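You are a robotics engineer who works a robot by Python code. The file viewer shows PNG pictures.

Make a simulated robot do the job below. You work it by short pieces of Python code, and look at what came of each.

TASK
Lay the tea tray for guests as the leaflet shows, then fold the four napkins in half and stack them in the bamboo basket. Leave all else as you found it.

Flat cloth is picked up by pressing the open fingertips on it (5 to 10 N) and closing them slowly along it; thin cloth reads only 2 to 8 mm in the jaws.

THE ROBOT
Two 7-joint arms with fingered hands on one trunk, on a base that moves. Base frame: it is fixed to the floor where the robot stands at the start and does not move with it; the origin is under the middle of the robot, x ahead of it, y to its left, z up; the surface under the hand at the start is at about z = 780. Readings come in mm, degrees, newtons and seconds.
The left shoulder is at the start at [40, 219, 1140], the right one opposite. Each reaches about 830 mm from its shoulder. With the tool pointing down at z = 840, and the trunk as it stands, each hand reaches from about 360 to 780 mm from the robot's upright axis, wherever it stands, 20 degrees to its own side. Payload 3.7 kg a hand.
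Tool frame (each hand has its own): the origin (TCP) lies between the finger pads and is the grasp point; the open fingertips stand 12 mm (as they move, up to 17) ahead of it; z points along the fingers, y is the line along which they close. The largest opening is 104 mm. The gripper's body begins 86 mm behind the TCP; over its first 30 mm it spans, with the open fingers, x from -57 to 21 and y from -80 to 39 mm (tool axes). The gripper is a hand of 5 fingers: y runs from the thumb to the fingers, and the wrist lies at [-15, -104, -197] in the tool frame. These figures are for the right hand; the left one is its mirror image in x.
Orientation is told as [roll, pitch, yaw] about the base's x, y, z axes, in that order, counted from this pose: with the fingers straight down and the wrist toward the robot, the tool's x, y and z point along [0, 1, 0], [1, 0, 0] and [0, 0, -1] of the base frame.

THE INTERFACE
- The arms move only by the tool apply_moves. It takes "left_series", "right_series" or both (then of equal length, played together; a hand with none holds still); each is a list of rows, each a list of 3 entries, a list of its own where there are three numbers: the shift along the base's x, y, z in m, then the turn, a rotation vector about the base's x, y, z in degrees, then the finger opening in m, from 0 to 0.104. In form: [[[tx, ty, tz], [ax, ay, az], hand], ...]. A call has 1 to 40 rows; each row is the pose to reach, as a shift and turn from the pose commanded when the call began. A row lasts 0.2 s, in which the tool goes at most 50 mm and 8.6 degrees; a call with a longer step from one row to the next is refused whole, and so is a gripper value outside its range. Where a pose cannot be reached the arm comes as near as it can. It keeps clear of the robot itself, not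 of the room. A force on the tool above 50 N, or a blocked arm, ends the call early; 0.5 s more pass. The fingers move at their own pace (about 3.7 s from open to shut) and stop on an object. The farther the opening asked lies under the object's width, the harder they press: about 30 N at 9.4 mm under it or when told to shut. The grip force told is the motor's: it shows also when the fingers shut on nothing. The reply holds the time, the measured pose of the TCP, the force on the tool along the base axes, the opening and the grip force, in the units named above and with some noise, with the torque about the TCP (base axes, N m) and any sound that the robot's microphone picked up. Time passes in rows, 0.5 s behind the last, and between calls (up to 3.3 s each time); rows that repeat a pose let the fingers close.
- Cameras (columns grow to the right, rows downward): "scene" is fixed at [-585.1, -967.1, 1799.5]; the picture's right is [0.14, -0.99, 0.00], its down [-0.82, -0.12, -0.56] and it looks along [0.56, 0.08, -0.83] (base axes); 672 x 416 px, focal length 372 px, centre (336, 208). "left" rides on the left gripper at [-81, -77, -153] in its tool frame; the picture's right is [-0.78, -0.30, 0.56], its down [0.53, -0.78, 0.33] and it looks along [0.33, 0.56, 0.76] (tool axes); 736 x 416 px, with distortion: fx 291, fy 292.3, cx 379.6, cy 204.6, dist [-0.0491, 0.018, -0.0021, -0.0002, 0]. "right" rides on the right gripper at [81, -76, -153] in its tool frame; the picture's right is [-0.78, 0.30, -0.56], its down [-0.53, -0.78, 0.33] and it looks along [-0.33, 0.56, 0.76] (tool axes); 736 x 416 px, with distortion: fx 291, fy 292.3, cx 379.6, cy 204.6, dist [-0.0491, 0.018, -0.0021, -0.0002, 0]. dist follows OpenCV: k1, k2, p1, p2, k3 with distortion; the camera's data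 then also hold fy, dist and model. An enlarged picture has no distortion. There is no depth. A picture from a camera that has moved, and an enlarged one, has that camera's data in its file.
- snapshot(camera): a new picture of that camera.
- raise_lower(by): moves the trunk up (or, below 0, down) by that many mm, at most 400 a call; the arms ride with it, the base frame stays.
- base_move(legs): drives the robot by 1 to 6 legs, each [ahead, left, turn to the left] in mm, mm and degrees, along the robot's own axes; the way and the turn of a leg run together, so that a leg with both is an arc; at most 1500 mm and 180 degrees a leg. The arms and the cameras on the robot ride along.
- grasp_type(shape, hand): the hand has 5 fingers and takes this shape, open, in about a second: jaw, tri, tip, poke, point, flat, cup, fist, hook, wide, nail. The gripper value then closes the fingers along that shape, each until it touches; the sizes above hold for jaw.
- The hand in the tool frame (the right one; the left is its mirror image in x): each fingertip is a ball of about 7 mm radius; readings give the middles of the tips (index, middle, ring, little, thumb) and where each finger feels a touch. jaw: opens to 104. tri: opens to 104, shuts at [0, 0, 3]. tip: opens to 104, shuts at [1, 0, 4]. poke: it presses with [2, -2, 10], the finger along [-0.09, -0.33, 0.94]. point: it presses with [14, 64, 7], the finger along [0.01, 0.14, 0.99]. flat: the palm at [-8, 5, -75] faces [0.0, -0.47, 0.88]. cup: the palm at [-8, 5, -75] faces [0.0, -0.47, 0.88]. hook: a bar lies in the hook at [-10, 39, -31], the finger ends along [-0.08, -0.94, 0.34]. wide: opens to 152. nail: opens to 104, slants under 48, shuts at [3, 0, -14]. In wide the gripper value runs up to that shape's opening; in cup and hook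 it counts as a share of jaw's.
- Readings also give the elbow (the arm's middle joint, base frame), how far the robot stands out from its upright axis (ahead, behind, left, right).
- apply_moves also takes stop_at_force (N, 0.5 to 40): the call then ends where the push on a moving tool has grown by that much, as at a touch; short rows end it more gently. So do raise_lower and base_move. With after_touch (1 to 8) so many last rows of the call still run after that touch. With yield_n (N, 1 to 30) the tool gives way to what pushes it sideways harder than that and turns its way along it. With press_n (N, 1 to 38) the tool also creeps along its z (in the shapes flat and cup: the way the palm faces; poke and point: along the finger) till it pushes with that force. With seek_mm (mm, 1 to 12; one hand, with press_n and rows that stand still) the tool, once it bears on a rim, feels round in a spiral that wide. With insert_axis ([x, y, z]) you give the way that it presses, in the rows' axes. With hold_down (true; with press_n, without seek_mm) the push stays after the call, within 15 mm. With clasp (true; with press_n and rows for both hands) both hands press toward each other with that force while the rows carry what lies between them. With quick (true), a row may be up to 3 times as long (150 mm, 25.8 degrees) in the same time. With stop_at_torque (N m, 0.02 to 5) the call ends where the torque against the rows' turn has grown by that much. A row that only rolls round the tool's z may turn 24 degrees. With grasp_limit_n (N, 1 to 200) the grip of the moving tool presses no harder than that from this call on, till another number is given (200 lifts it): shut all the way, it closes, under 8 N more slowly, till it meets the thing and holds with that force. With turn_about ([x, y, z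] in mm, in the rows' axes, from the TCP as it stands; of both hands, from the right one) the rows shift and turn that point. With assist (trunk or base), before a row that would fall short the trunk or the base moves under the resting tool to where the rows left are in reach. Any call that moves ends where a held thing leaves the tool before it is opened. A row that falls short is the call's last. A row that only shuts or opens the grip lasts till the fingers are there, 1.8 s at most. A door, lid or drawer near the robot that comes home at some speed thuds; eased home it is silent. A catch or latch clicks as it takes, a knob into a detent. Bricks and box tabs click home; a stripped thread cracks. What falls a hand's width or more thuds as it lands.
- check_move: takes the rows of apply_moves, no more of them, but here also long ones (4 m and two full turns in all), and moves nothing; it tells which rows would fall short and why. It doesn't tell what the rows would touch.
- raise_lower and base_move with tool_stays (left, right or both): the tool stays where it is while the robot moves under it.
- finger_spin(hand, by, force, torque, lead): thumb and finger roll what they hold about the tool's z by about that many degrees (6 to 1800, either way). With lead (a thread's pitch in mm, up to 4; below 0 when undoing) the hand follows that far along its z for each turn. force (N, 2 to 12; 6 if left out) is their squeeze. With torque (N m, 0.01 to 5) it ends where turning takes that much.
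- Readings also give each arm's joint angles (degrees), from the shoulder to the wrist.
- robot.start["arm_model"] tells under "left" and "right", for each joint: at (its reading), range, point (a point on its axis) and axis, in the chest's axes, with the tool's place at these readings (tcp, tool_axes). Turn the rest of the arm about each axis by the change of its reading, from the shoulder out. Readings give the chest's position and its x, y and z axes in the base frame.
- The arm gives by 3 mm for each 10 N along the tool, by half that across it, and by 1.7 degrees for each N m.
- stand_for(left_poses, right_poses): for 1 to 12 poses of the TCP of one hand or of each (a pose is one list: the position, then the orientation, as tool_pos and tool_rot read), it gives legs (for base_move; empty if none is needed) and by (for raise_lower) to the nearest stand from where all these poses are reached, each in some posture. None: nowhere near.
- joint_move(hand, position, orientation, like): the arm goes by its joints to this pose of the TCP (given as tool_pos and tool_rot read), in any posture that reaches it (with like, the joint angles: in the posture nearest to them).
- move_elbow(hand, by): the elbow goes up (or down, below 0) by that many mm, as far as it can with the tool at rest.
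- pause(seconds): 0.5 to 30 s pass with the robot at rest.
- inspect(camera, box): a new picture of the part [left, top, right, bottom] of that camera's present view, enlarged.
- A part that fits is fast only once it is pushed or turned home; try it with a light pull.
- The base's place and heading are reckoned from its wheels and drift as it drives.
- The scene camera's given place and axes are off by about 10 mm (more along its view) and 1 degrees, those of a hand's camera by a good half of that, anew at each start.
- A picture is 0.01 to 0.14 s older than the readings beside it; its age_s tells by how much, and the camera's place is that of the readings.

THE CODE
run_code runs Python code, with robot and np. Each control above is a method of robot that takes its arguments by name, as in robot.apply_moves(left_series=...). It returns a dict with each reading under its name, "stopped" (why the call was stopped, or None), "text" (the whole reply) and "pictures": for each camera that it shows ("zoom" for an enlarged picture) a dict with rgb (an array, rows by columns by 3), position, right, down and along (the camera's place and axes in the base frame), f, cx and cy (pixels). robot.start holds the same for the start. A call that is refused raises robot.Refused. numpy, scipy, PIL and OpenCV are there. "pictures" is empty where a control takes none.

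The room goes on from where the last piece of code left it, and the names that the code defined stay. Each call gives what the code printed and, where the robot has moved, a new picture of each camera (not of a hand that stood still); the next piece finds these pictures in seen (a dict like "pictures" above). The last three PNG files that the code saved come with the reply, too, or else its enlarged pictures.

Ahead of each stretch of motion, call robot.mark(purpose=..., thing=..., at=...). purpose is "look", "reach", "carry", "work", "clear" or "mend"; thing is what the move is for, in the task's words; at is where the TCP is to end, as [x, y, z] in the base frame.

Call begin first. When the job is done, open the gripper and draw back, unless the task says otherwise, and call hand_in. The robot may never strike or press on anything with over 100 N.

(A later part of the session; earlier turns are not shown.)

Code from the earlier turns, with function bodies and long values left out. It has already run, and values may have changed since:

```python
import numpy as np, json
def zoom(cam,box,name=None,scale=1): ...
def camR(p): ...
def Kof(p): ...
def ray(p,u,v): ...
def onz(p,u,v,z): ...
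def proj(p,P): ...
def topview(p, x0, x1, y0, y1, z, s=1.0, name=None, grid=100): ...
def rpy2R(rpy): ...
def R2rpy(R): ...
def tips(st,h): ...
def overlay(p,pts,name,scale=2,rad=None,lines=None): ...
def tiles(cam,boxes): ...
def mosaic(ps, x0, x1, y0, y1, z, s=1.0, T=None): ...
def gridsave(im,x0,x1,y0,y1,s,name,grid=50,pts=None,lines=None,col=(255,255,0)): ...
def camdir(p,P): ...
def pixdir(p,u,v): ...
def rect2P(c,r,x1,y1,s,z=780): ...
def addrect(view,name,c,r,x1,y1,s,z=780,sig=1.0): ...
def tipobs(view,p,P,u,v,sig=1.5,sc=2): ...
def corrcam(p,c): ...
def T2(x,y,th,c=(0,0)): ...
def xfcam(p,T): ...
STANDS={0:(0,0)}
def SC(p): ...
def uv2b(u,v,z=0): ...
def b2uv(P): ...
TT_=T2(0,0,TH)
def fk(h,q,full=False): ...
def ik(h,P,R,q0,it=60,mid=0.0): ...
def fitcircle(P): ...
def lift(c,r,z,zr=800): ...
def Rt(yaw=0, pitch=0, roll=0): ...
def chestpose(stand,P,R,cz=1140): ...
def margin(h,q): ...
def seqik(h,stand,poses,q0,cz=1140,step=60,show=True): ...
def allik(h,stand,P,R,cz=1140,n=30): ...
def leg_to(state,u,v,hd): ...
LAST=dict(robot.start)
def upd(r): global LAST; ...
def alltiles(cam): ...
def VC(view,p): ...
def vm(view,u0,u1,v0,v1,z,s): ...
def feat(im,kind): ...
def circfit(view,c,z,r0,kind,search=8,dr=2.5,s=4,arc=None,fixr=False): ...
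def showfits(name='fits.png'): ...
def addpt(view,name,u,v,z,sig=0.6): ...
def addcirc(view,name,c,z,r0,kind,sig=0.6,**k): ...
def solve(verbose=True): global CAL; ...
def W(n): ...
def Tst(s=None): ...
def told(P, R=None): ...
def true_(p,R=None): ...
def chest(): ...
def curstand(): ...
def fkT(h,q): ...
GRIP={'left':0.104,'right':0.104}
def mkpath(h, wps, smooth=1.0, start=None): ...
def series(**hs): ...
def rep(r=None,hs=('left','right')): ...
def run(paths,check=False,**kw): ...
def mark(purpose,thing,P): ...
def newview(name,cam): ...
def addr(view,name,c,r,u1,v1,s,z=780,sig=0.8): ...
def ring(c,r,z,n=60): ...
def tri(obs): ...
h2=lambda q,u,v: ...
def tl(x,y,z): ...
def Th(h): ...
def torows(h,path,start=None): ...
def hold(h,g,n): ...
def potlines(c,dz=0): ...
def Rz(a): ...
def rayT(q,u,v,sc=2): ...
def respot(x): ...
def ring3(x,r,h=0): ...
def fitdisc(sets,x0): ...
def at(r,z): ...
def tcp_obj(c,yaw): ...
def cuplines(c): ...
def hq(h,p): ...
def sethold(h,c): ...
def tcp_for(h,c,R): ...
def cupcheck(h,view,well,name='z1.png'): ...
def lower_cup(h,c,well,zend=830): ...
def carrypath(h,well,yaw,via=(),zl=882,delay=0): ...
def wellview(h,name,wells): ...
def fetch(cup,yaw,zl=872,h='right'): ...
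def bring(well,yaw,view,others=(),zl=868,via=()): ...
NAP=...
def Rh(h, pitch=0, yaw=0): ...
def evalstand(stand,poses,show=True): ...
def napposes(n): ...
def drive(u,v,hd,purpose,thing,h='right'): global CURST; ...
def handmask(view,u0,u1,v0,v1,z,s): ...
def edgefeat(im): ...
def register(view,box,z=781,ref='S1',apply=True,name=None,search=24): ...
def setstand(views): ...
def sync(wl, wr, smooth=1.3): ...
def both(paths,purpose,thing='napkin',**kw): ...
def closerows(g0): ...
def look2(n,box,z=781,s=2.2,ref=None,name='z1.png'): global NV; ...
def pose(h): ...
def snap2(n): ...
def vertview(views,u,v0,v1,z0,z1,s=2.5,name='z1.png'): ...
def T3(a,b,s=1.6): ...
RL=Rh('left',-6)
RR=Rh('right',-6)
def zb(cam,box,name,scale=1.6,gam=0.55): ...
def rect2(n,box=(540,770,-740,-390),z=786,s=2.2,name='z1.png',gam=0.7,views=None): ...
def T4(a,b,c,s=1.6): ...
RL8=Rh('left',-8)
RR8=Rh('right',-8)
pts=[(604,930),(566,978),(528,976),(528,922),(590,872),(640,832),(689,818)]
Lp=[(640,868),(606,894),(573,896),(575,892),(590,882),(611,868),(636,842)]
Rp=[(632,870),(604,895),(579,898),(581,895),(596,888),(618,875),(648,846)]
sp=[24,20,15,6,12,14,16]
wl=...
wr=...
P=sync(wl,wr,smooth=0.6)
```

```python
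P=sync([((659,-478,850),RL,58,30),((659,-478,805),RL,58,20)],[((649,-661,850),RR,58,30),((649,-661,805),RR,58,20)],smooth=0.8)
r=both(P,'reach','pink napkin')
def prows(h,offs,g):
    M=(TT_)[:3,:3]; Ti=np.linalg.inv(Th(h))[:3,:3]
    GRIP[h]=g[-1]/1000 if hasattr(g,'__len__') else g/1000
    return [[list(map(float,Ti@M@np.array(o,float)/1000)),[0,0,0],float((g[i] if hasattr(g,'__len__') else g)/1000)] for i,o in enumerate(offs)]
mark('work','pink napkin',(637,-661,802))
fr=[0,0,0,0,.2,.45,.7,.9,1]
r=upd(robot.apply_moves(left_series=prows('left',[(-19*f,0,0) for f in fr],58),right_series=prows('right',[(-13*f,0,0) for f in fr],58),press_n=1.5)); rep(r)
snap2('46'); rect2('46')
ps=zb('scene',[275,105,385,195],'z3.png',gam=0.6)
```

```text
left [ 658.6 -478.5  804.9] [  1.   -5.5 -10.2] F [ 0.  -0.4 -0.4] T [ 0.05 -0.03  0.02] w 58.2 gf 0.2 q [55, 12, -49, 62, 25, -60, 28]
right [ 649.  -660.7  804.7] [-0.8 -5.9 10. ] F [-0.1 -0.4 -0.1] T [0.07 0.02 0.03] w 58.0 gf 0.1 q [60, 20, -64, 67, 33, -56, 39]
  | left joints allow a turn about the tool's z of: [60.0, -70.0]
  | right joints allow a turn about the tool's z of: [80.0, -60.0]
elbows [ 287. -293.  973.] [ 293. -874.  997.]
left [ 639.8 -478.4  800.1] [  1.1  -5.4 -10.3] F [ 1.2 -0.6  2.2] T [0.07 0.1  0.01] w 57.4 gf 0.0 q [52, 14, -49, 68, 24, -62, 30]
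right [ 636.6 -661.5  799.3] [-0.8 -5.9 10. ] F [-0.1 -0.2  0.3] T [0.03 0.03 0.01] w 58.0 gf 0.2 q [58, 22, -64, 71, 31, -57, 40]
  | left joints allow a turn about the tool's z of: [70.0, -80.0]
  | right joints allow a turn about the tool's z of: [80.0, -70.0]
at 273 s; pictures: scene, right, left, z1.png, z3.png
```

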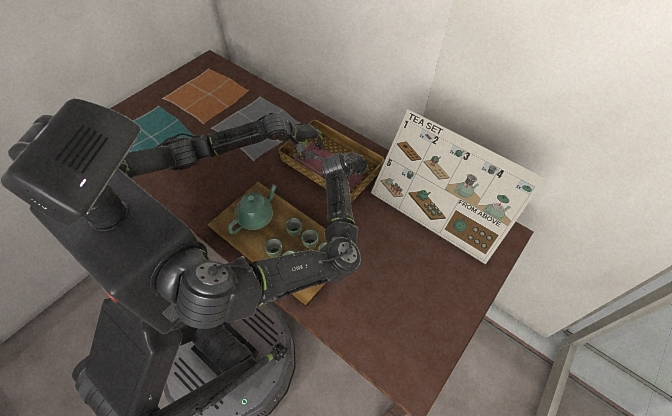

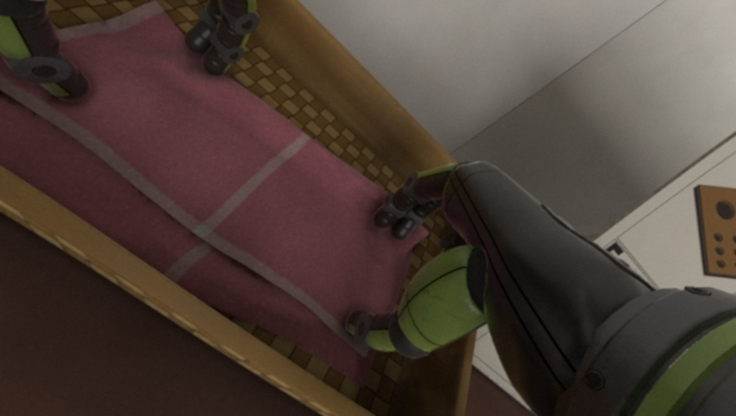

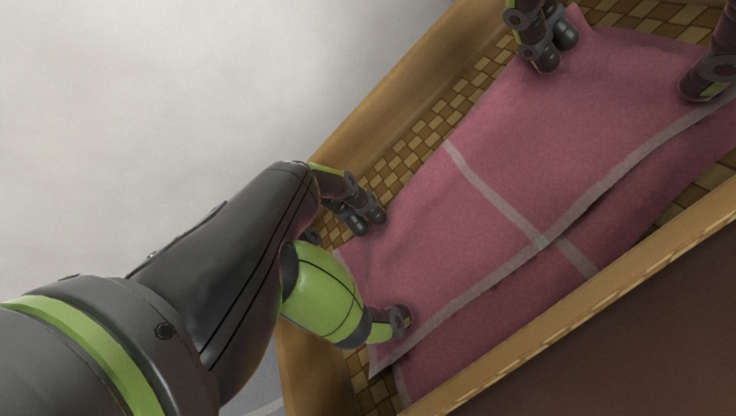

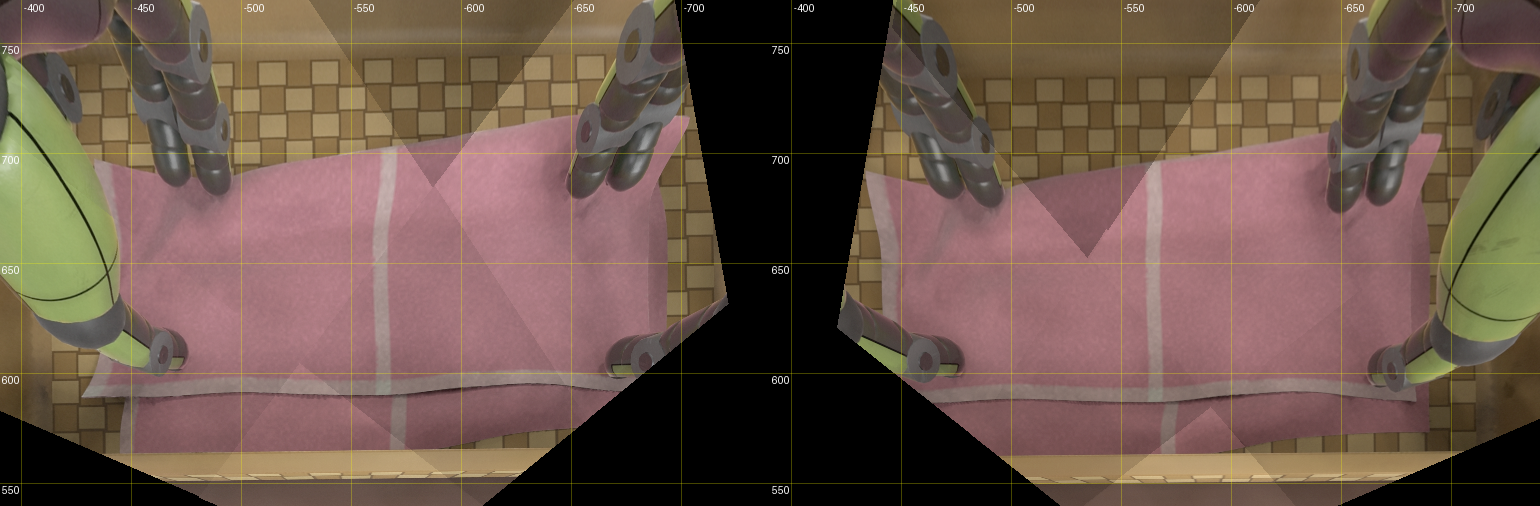

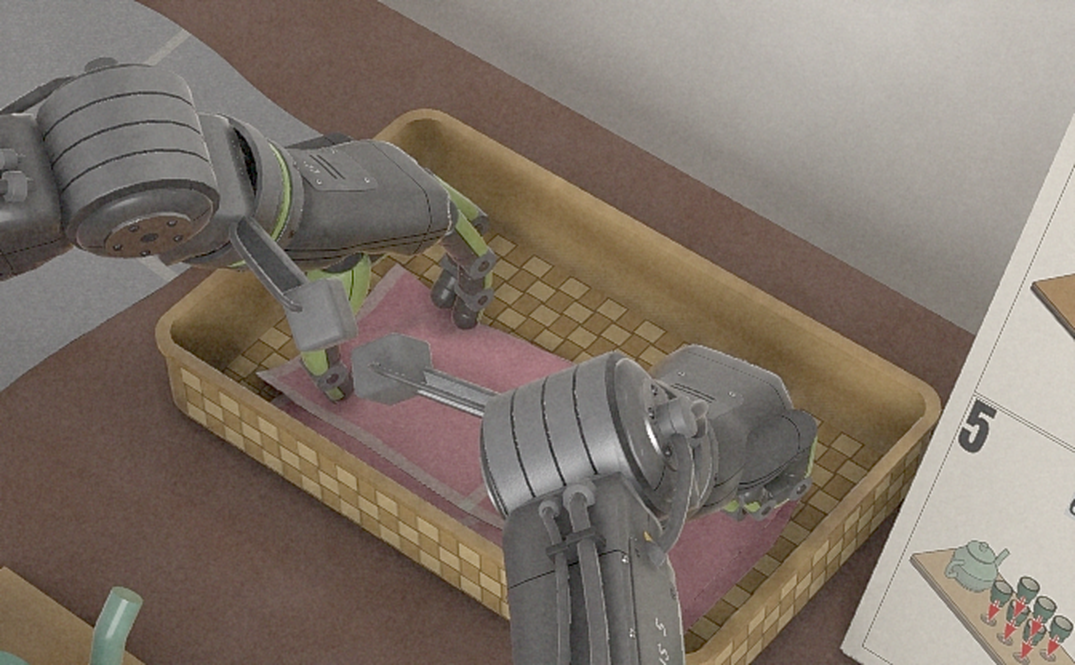

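```python
mark('mend','pink napkin',(662,-478,800))
fr=[.2,.45,.7,.9,1]
r=upd(robot.apply_moves(left_series=prows('left',[(23*f,0,0) for f in fr],58),press_n=2)); rep(r,['left'])
P=sync([((666,-477,817),RL8,34,14),((692,-474,818),RL8,34,14,3)],[((645,-662,817),RR8,34,14),((694,-666,818),RR8,34,14,3)],smooth=0.6)
r=both(P,'mend','pink napkin')
snap2('47'); rect2('47')
ps=zb('scene',[275,105,385,195],'z3.png',gam=0.6)
```

```text
left [ 663.1 -477.8  799.9] [  1.   -5.5 -10.2] F [ 0.5 -0.3 -0.6] T [ 0.02  0.   -0.01] w 39.1 gf 0.0 q [55, 11, -48, 60, 25, -58, 26]
  | left joints allow a turn about the tool's z of: [50.0, -60.0]
left [ 692.3 -474.7  818.2] [ 1.5 -7.9 -9.8] F [ 0.1 -0.4 -0.4] T [ 0.03 -0.03  0.  ] w 34.5 gf 0.1 q [59, 8, -48, 53, 25, -55, 24]
right [ 694.7 -665.8  817.8] [-1.6 -7.7 10.1] F [-0.5  0.1 -0.4] T [ 0.   -0.04 -0.04] w 33.1 gf 0.1 q [64, 14, -63, 53, 36, -50, 31]
  | left joints allow a turn about the tool's z of: [40.0, -50.0]
  | right joints allow a turn about the tool's z of: [60.0, -40.0]
elbows [ 300. -311.  991.] [ 310. -842. 1014.]
at 276 s; pictures: scene, right, left, z1.png, z3.png
```

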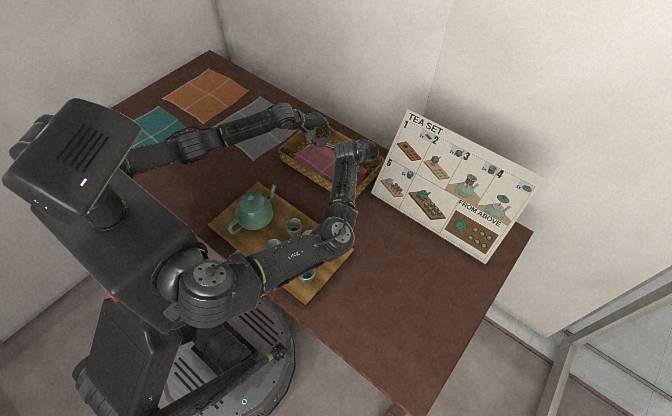

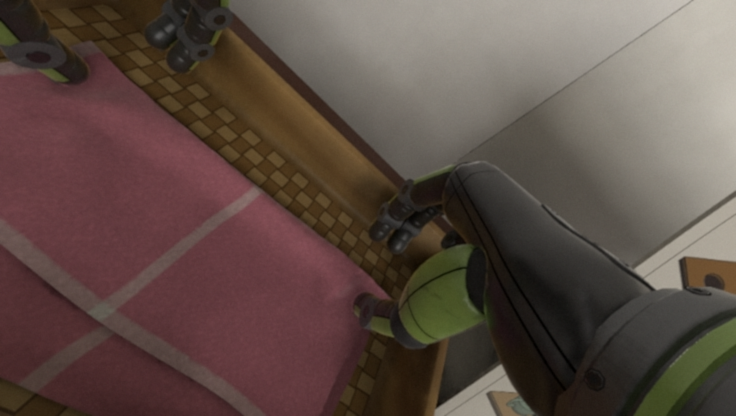

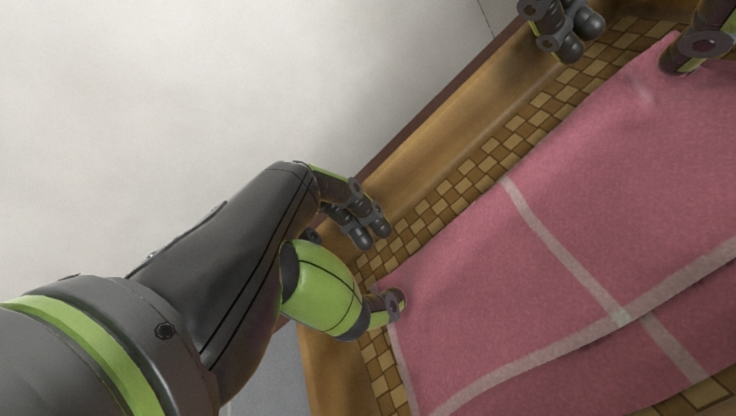

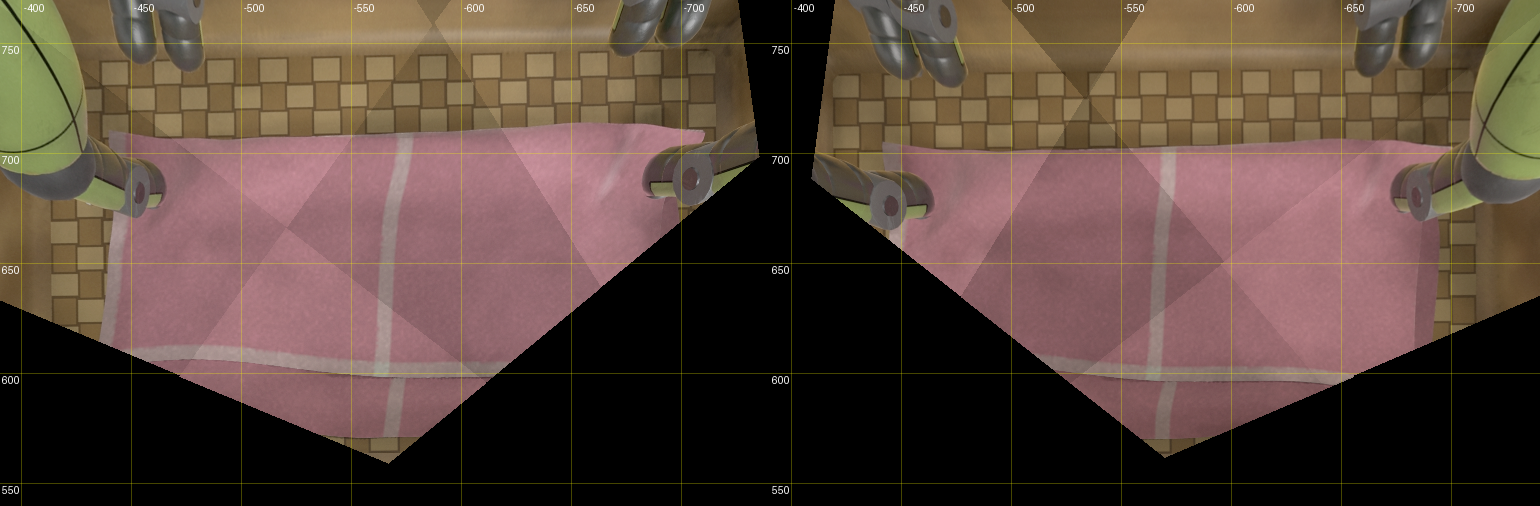

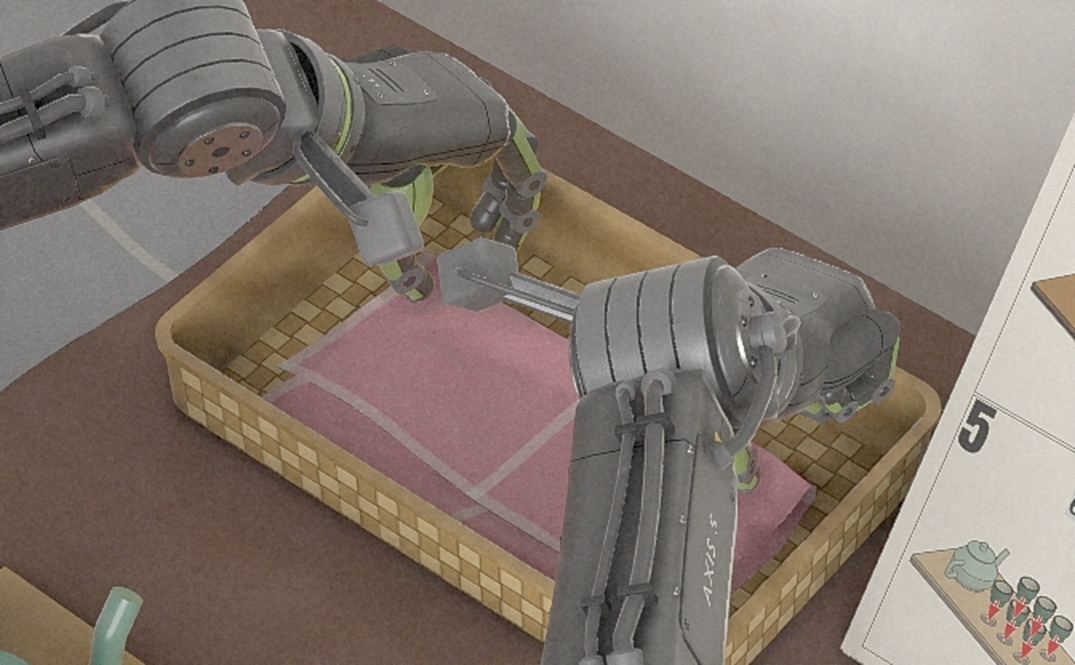

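```python
qs=SC(ps)
pl=zb('left',[340,0,736,380],'z1.png',gam=0.7); pr=zb('right',[0,0,420,380],'z2.png',gam=0.7); ql=VC('L47',pl); qr=VC('R47',pr)
zb('scene',[345,155,375,185],'z3.png',gam=0.6);
```

```text
at 276 s; pictures: z1.png, z2.png, z3.png
```

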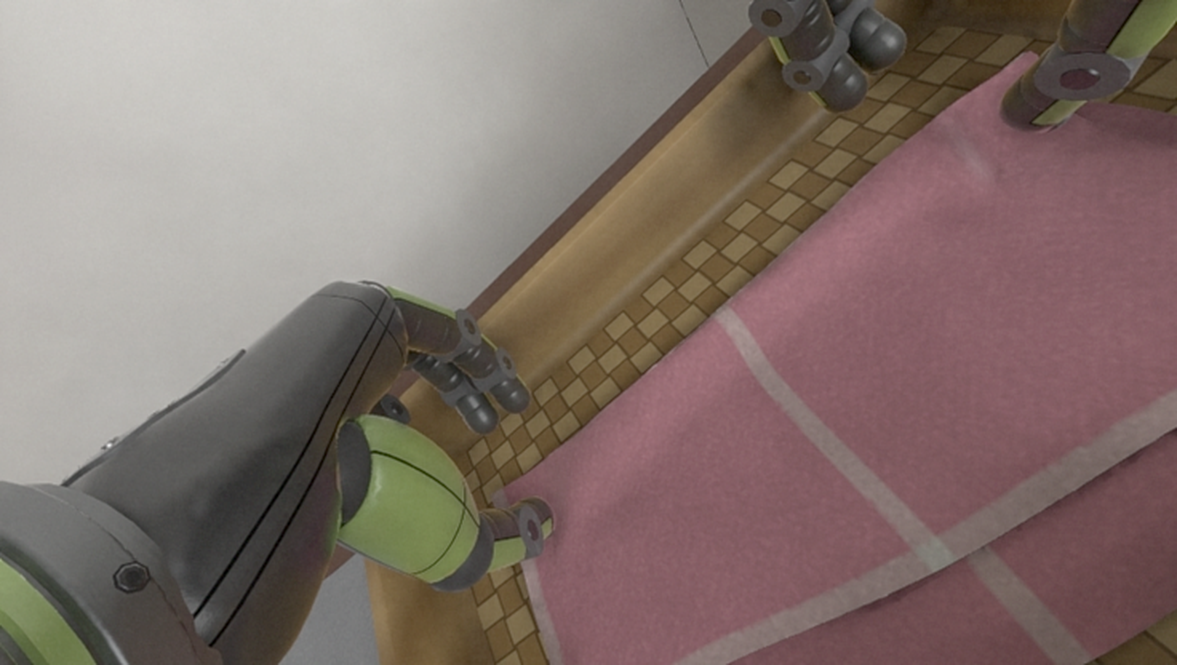

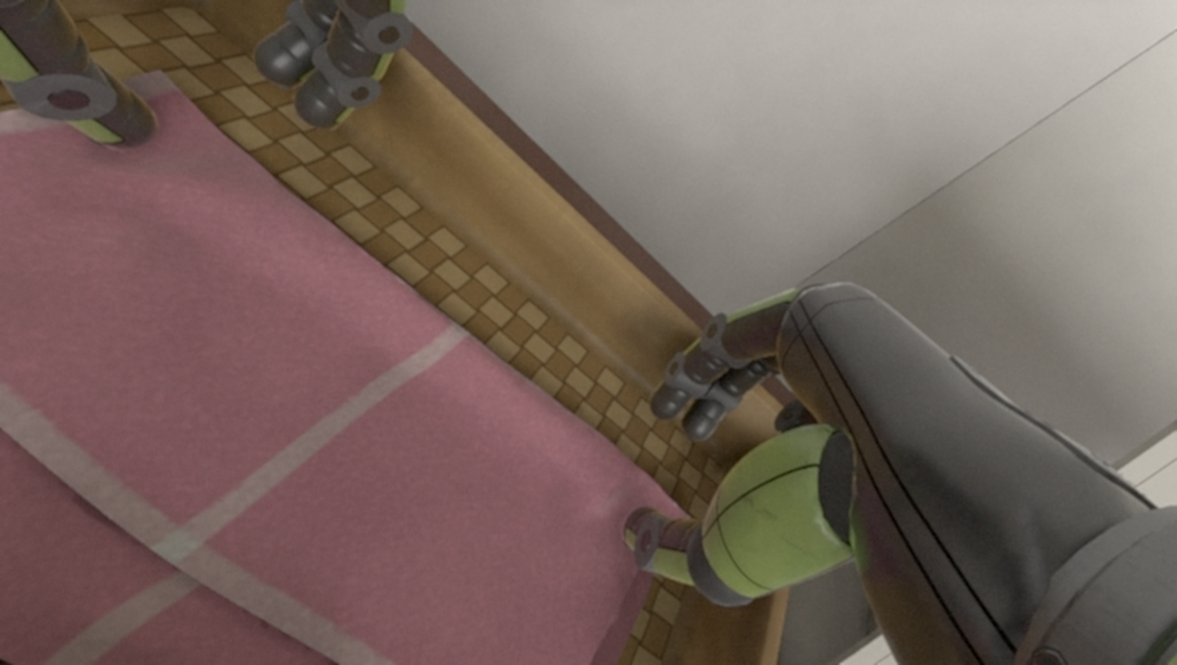

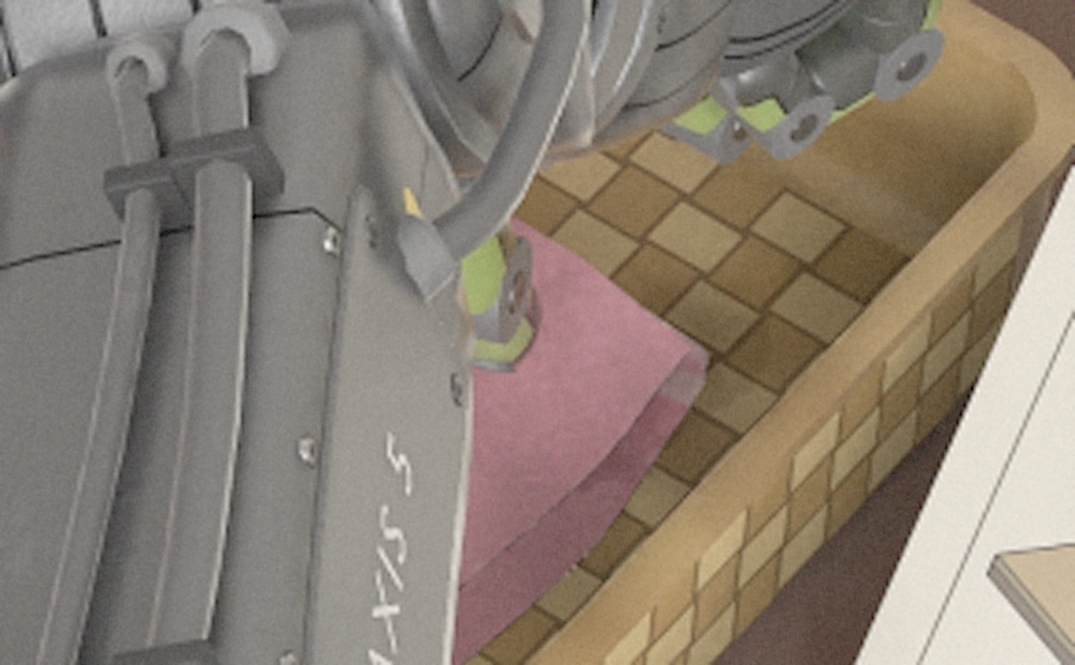

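```python
print(NAP)
P=sync([((685,-470,850),Rh('left',-5),60,25),((668,-410,880),Rh('left',-1.5),60,35)],[((685,-660,850),Rh('right',-5),60,25),((648,-608,880),Rh('right',-1.5),60,35)],smooth=1.0)
r=both(P,'clear','pink napkin')
snap2('48'); rect2('48')
```

```text
{'pink': ((321, -145), (322, -345)), 'gray': ((627, -126), (615, -326)), 'teal': ((330, 155), (314, -45)), 'orange': ((621, 173), (624, -27))}
left [ 668.6 -409.4  880.8] [  0.   -1.8 -10.4] F [ 0.4 -0.7 -0.8] T [ 0.07 -0.    0.02] w 58.6 gf 0.1 q [62, 18, -43, 63, 36, -70, 17]
right [ 647.4 -607.8  879.8] [-0.1 -2.   9.9] F [0.1 0.2 0.1] T [-0.03  0.04 -0.03] w 60.8 gf 0.1 q [69, 13, -63, 65, 39, -68, 38]
  | left joints allow a turn about the tool's z of: [50.0, -70.0]
  | right joints allow a turn about the tool's z of: [60.0, -60.0]
elbows [ 299. -259. 1010.] [ 320. -835. 1036.]
at 278 s; pictures: scene, right, left, z1.png
```

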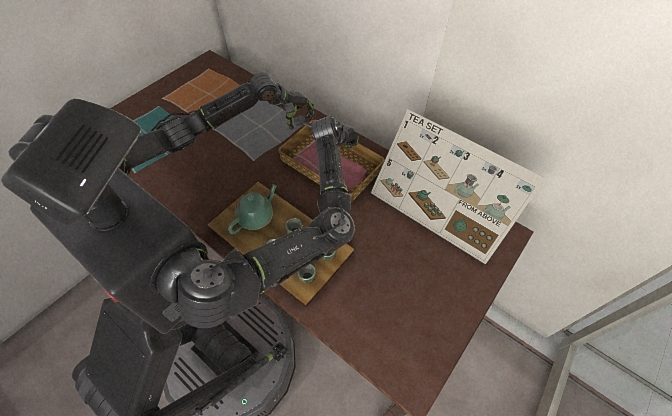

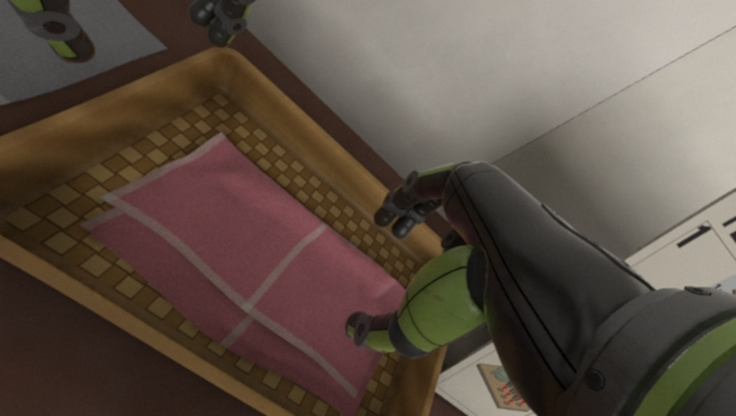

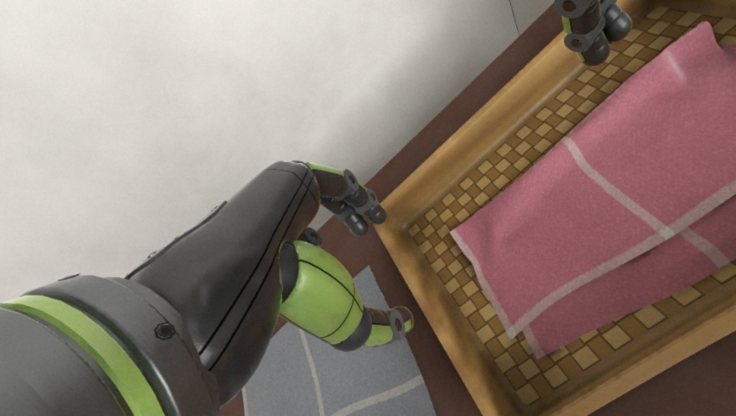

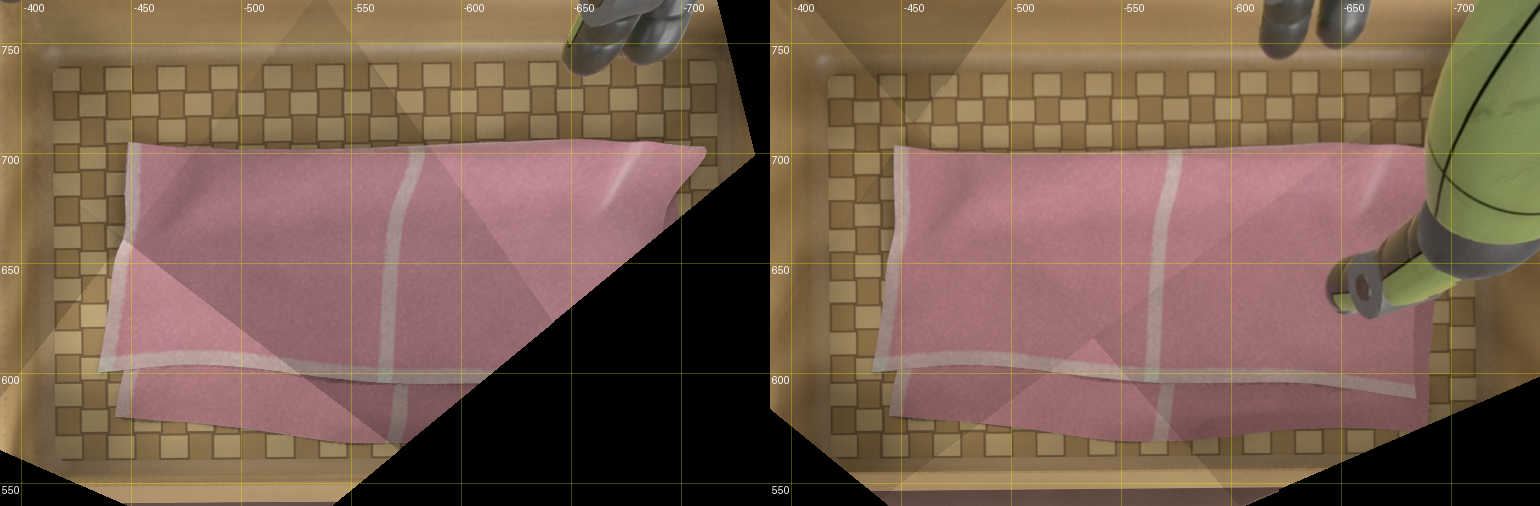

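```python
print({k:v for k,v in STANDS.items()})
r=drive(-38,-320,3,'reach','grey napkin')
snap2('49')
pR=register('R49',(470,780,-380,-80)); pL=register('L49',(470,780,-380,-80)); setstand(['R49','L49'])
rect2('49',box=(460,790,-400,-60),z=781,s=1.7,views=['L49','R49','S1']); rep()
```

```text
{0: (0, 0), 1: (-429.1, -547.8), 2: (np.float64(-258.4), np.float64(-236.3)), 3: (np.float64(-298.3), np.float64(-491.3))}
stand 4 [ -35.1 -313.     3.5] elbows [ 259.    8. 1010.] [ 312. -567. 1036.]
left [ 636.2 -121.4  879.8] [ 0.  -1.8 -7.2] F [ 0.4 -0.5 -0.6] T [0.04 0.   0.01] w 58.6 gf 0.1 q [62, 18, -43, 63, 36, -70, 17]
right [ 626.2 -320.6  880.2] [-0.2 -1.9 13. ] F [ 0.1 -0.   0.4] T [-0.01  0.09  0.  ] w 60.8 gf 0.1 q [69, 13, -63, 65, 39, -68, 38]
R49 shift [ 3.42 -8.36 -0.41] score 0.53 n 8356 at [ 640. -209.]
L49 shift [ 0.62 -7.91 -0.31] score 0.48 n 8274 at [ 664. -229.]
stand [-2.8   7.01  0.33] [ -33.7 -316.8    3.1]
left [ 637.4 -129.2  879.8] [ 0.  -1.8 -7.5] F [ 0.4 -0.5 -0.6] T [0.04 0.   0.01] w 58.6 gf 0.1 q [62, 18, -43, 63, 36, -70, 17]
right [ 628.8 -328.9  880.2] [-0.2 -1.9 12.6] F [ 0.1 -0.   0.4] T [-0.01  0.09  0.  ] w 60.8 gf 0.1 q [69, 13, -63, 65, 39, -68, 38]
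at 280 s; pictures: scene, right, left, z1.png
```

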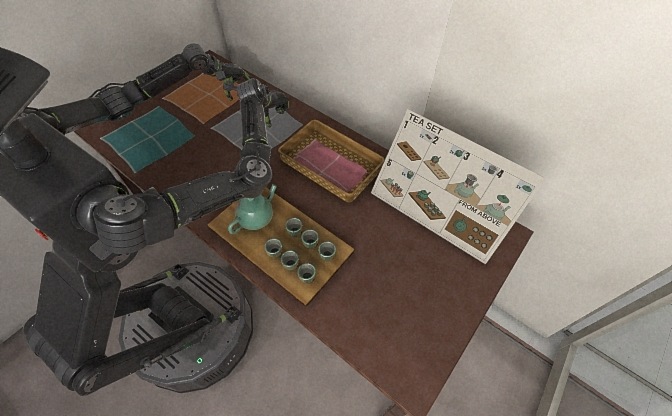

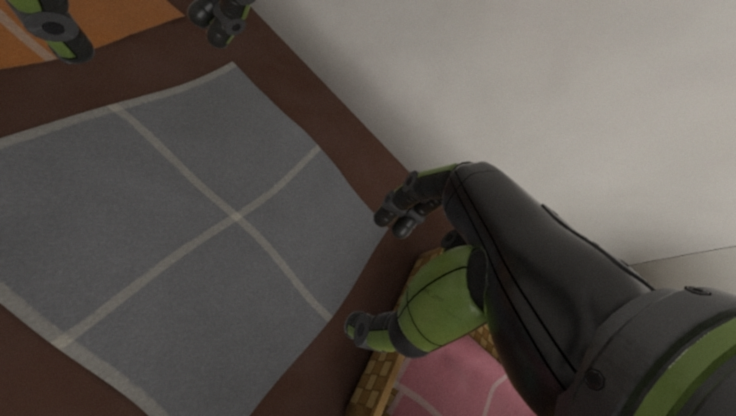

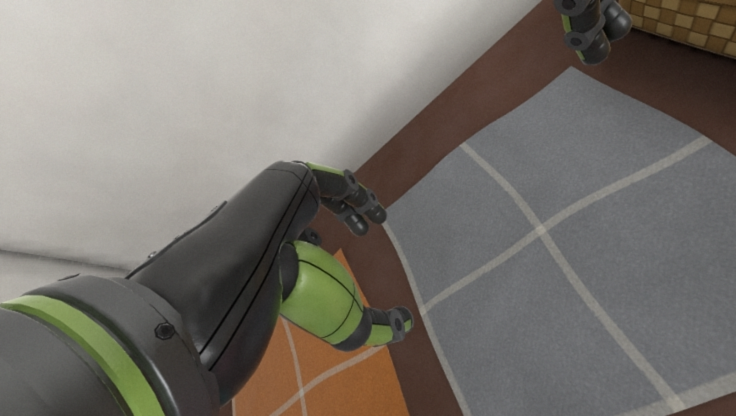

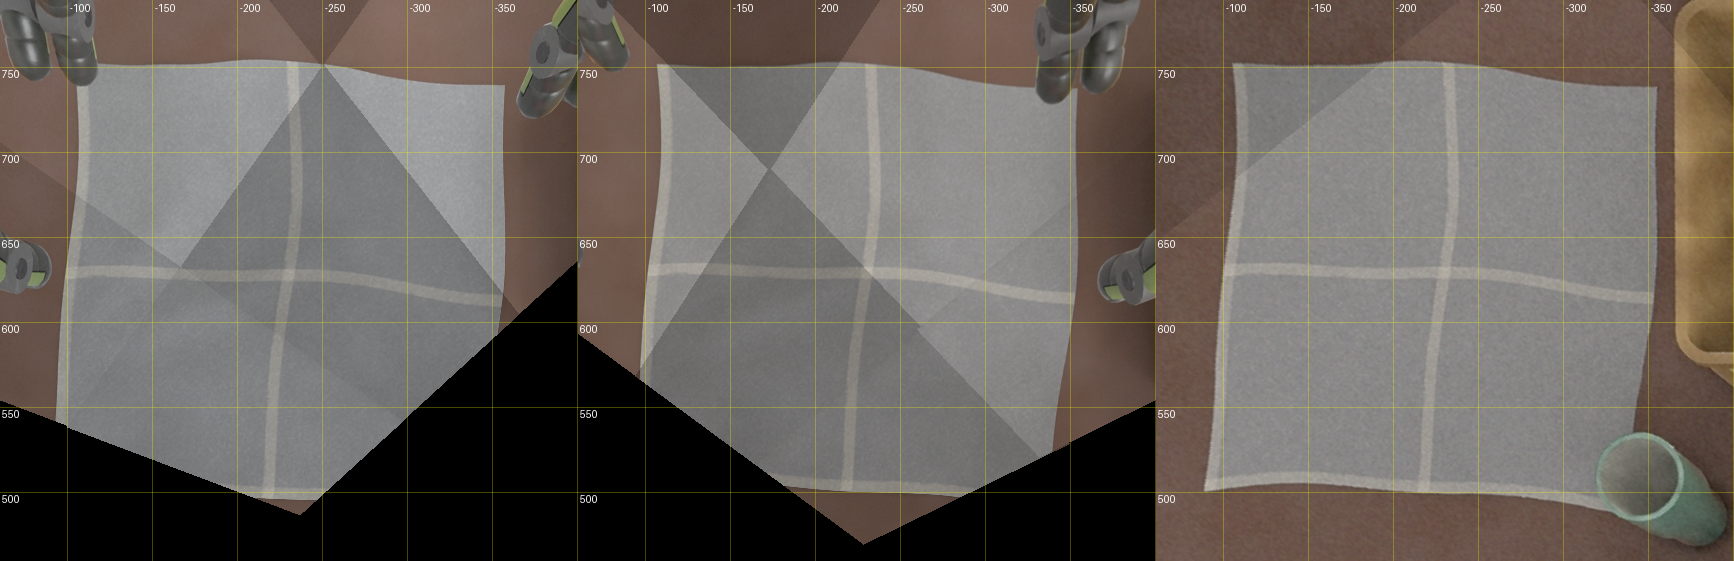

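```python
def RhN(h,pitch,yaw): return Rz(yaw)@Rh(h,pitch)
GL=RhN('left',-2.5,-3); GR=RhN('right',-2.5,-3)
P=sync([((638,-130.5,825),GL,60,30),((638,-130.5,794),GL,60,16)],[((626,-324.5,825),GR,60,30),((626,-324.5,794),GR,60,16)],smooth=0.9)
r=both(P,'reach','grey napkin')
F0={h:(np.array(LAST[h+'_force']),np.array(LAST[h+'_torque'])) for h in('left','right')}
mark('work','grey napkin',(626,-324.5,789))
r=upd(robot.apply_moves(left_series=hold('left',60,5),right_series=hold('right',60,5),press_n=7)); rep(r)
print({k:LAST[k] for k in LAST if 'fingertips' in k})
snap2('50'); rect2('50',box=(540,720,-380,-80),z=781,s=2.4)
```

```text
left [ 637.4 -130.9  794.3] [  0.4  -2.2 -12.9] F [ 0.6 -0.5  0.5] T [0.05 0.04 0.  ] w 58.6 gf 0.1 q [56, 16, -43, 56, 38, -57, 8]
right [ 625.8 -325.   793.7] [-0.3 -2.7  7. ] F [-0.2  0.1  0.2] T [-0.02  0.03 -0.03] w 60.8 gf 0.0 q [62, 10, -66, 59, 28, -61, 47]
  | left joints allow a turn about the tool's z of: [40.0, -70.0]
  | right joints allow a turn about the tool's z of: [50.0, -60.0]
elbows [250.  -8. 980.] [ 297. -554.  997.]
left [ 638.4 -131.5  794.3] [  0.5  -2.3 -13.1] F [-0.1  0.3  7.3] T [ 0.1   0.34 -0.03] w 60.8 gf 0.0 q [56, 16, -43, 55, 38, -57, 7]
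right [ 625.9 -324.9  791.5] [-0.2 -2.5  7. ] F [-0.1 -0.5  6.7] T [-0.02  0.3   0.02] w 59.5 gf 0.0 q [61, 9, -66, 58, 29, -60, 46]
  | left_mean force: [0.36, -0.06, 5.84]
  | left_touch: [-, -, -, -, [-3.9, -43.3, 12.1]]
  | right_mean force: [-0.15, -0.07, 4.92]
  | left joints allow a turn about the tool's z of: [40.0, -70.0]
  | right joints allow a turn about the tool's z of: [50.0, -60.0]
{'left_fingertips': [[-8.9, 37.3, 4.1], [8.7, 37.3, 4.4], [25.7, -6.8, -56.5], [37.2, -7.9, -62.1], [0.4, -37.9, 2.6]], 'right_fingertips': [[9.2, 36.6, 4.0], [-9.8, 37.3, 4.6], [-25.1, -6.9, -55.0], [-36.4, -7.7, -61.8], [0.7, -37.7, 2.8]]}
at 283 s; pictures: scene, right, left, z1.png
```

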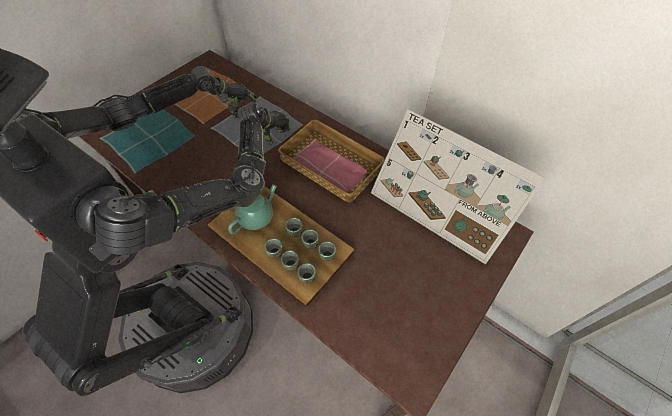

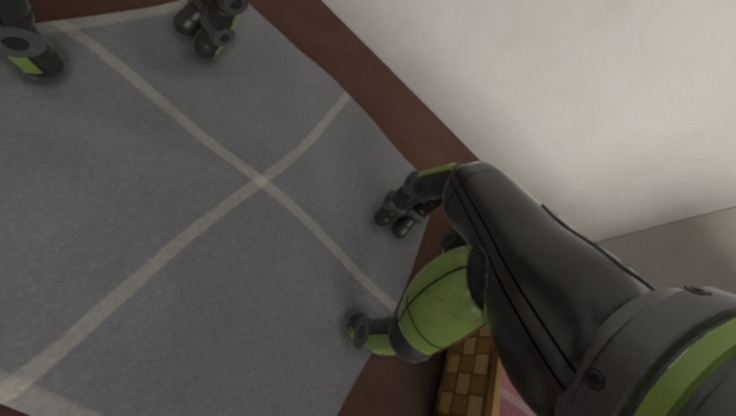

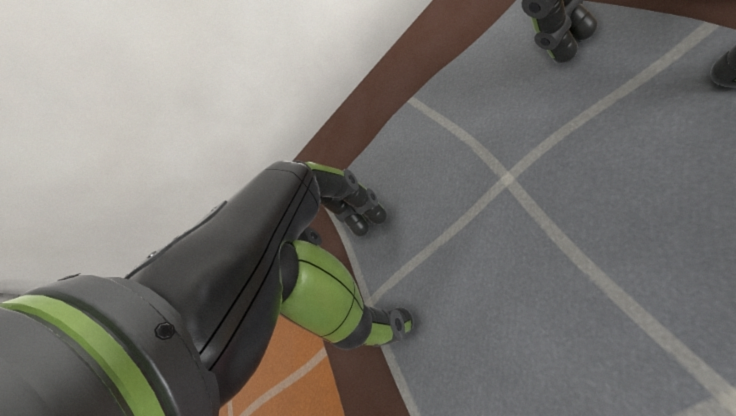

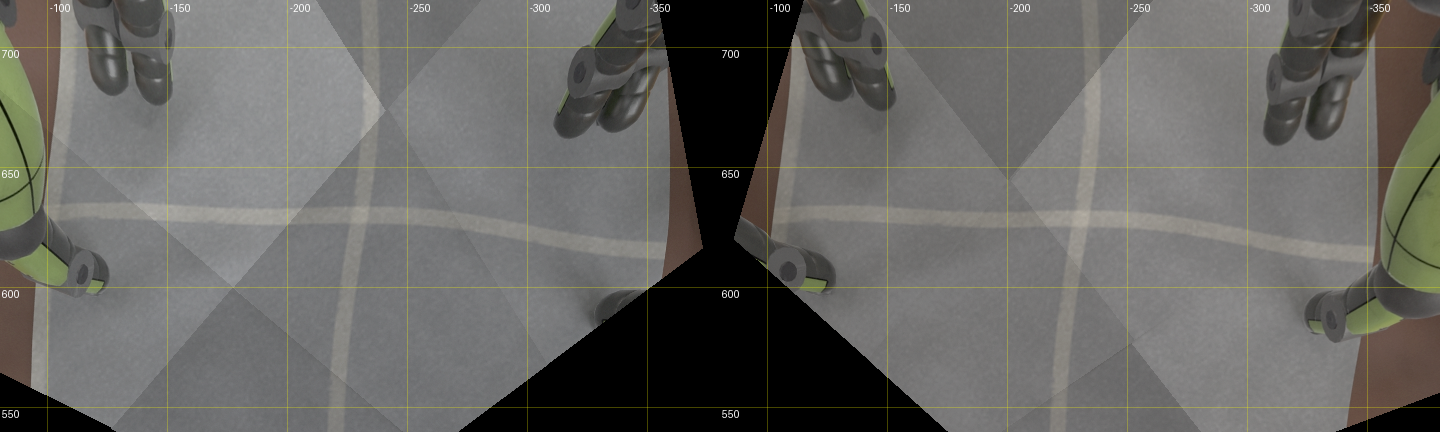

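```python
seq=[54,48,42,36,30,30]
def grows(h,seq):
    GRIP[h]=seq[-1]/1000; return [[[0,0,0],[0,0,0],g/1000] for g in seq]
r=upd(robot.apply_moves(left_series=grows('left',seq),right_series=grows('right',seq),press_n=7,grasp_limit_n=30)); rep(r)
print({k:LAST[k] for k in LAST if 'fingertips' in k})
snap2('51'); rect2('51',box=(540,720,-380,-80),z=781,s=2.4)
zb('left',[560,0,736,130],'z2.png',gam=0.7); zb('right',[0,0,240,140],'z3.png',gam=0.6);
```

```text
left [ 639.5 -132.1  792.2] [  0.3  -2.9 -13. ] F [ 0.2 -0.3  8.8] T [0.03 0.1  0.  ] w 23.1 gf 0.9 q [56, 16, -43, 55, 38, -56, 8]
right [ 629.3 -323.9  791.7] [-0.1 -3.1  7. ] F [ 6.   0.8 10. ] T [0.06 0.16 0.  ] w 28.1 gf 0.0 q [61, 9, -65, 57, 28, -60, 46]
  | left_mean force: [0.46, -0.74, 6.1]
  | left_touch: [-, -, -, -, [-4.1, -14.5, 11.1]]
  | right_mean force: [2.51, -0.93, 6.37]
  | left joints allow a turn about the tool's z of: [40.0, -70.0]
  | right joints allow a turn about the tool's z of: [50.0, -60.0]
{'left_fingertips': [[-7.7, 20.1, 4.2], [9.6, 20.2, 4.4], [25.6, -7.0, -58.6], [35.9, -7.7, -64.8], [0.3, -11.4, 1.1]], 'right_fingertips': [[8.9, 21.2, 4.8], [-9.2, 22.0, 3.8], [-25.1, -6.9, -55.0], [-36.3, -8.6, -61.8], [-0.1, -20.5, 3.4]]}
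at 287 s; pictures: scene, right, left, z1.png, z2.png, z3.png
```

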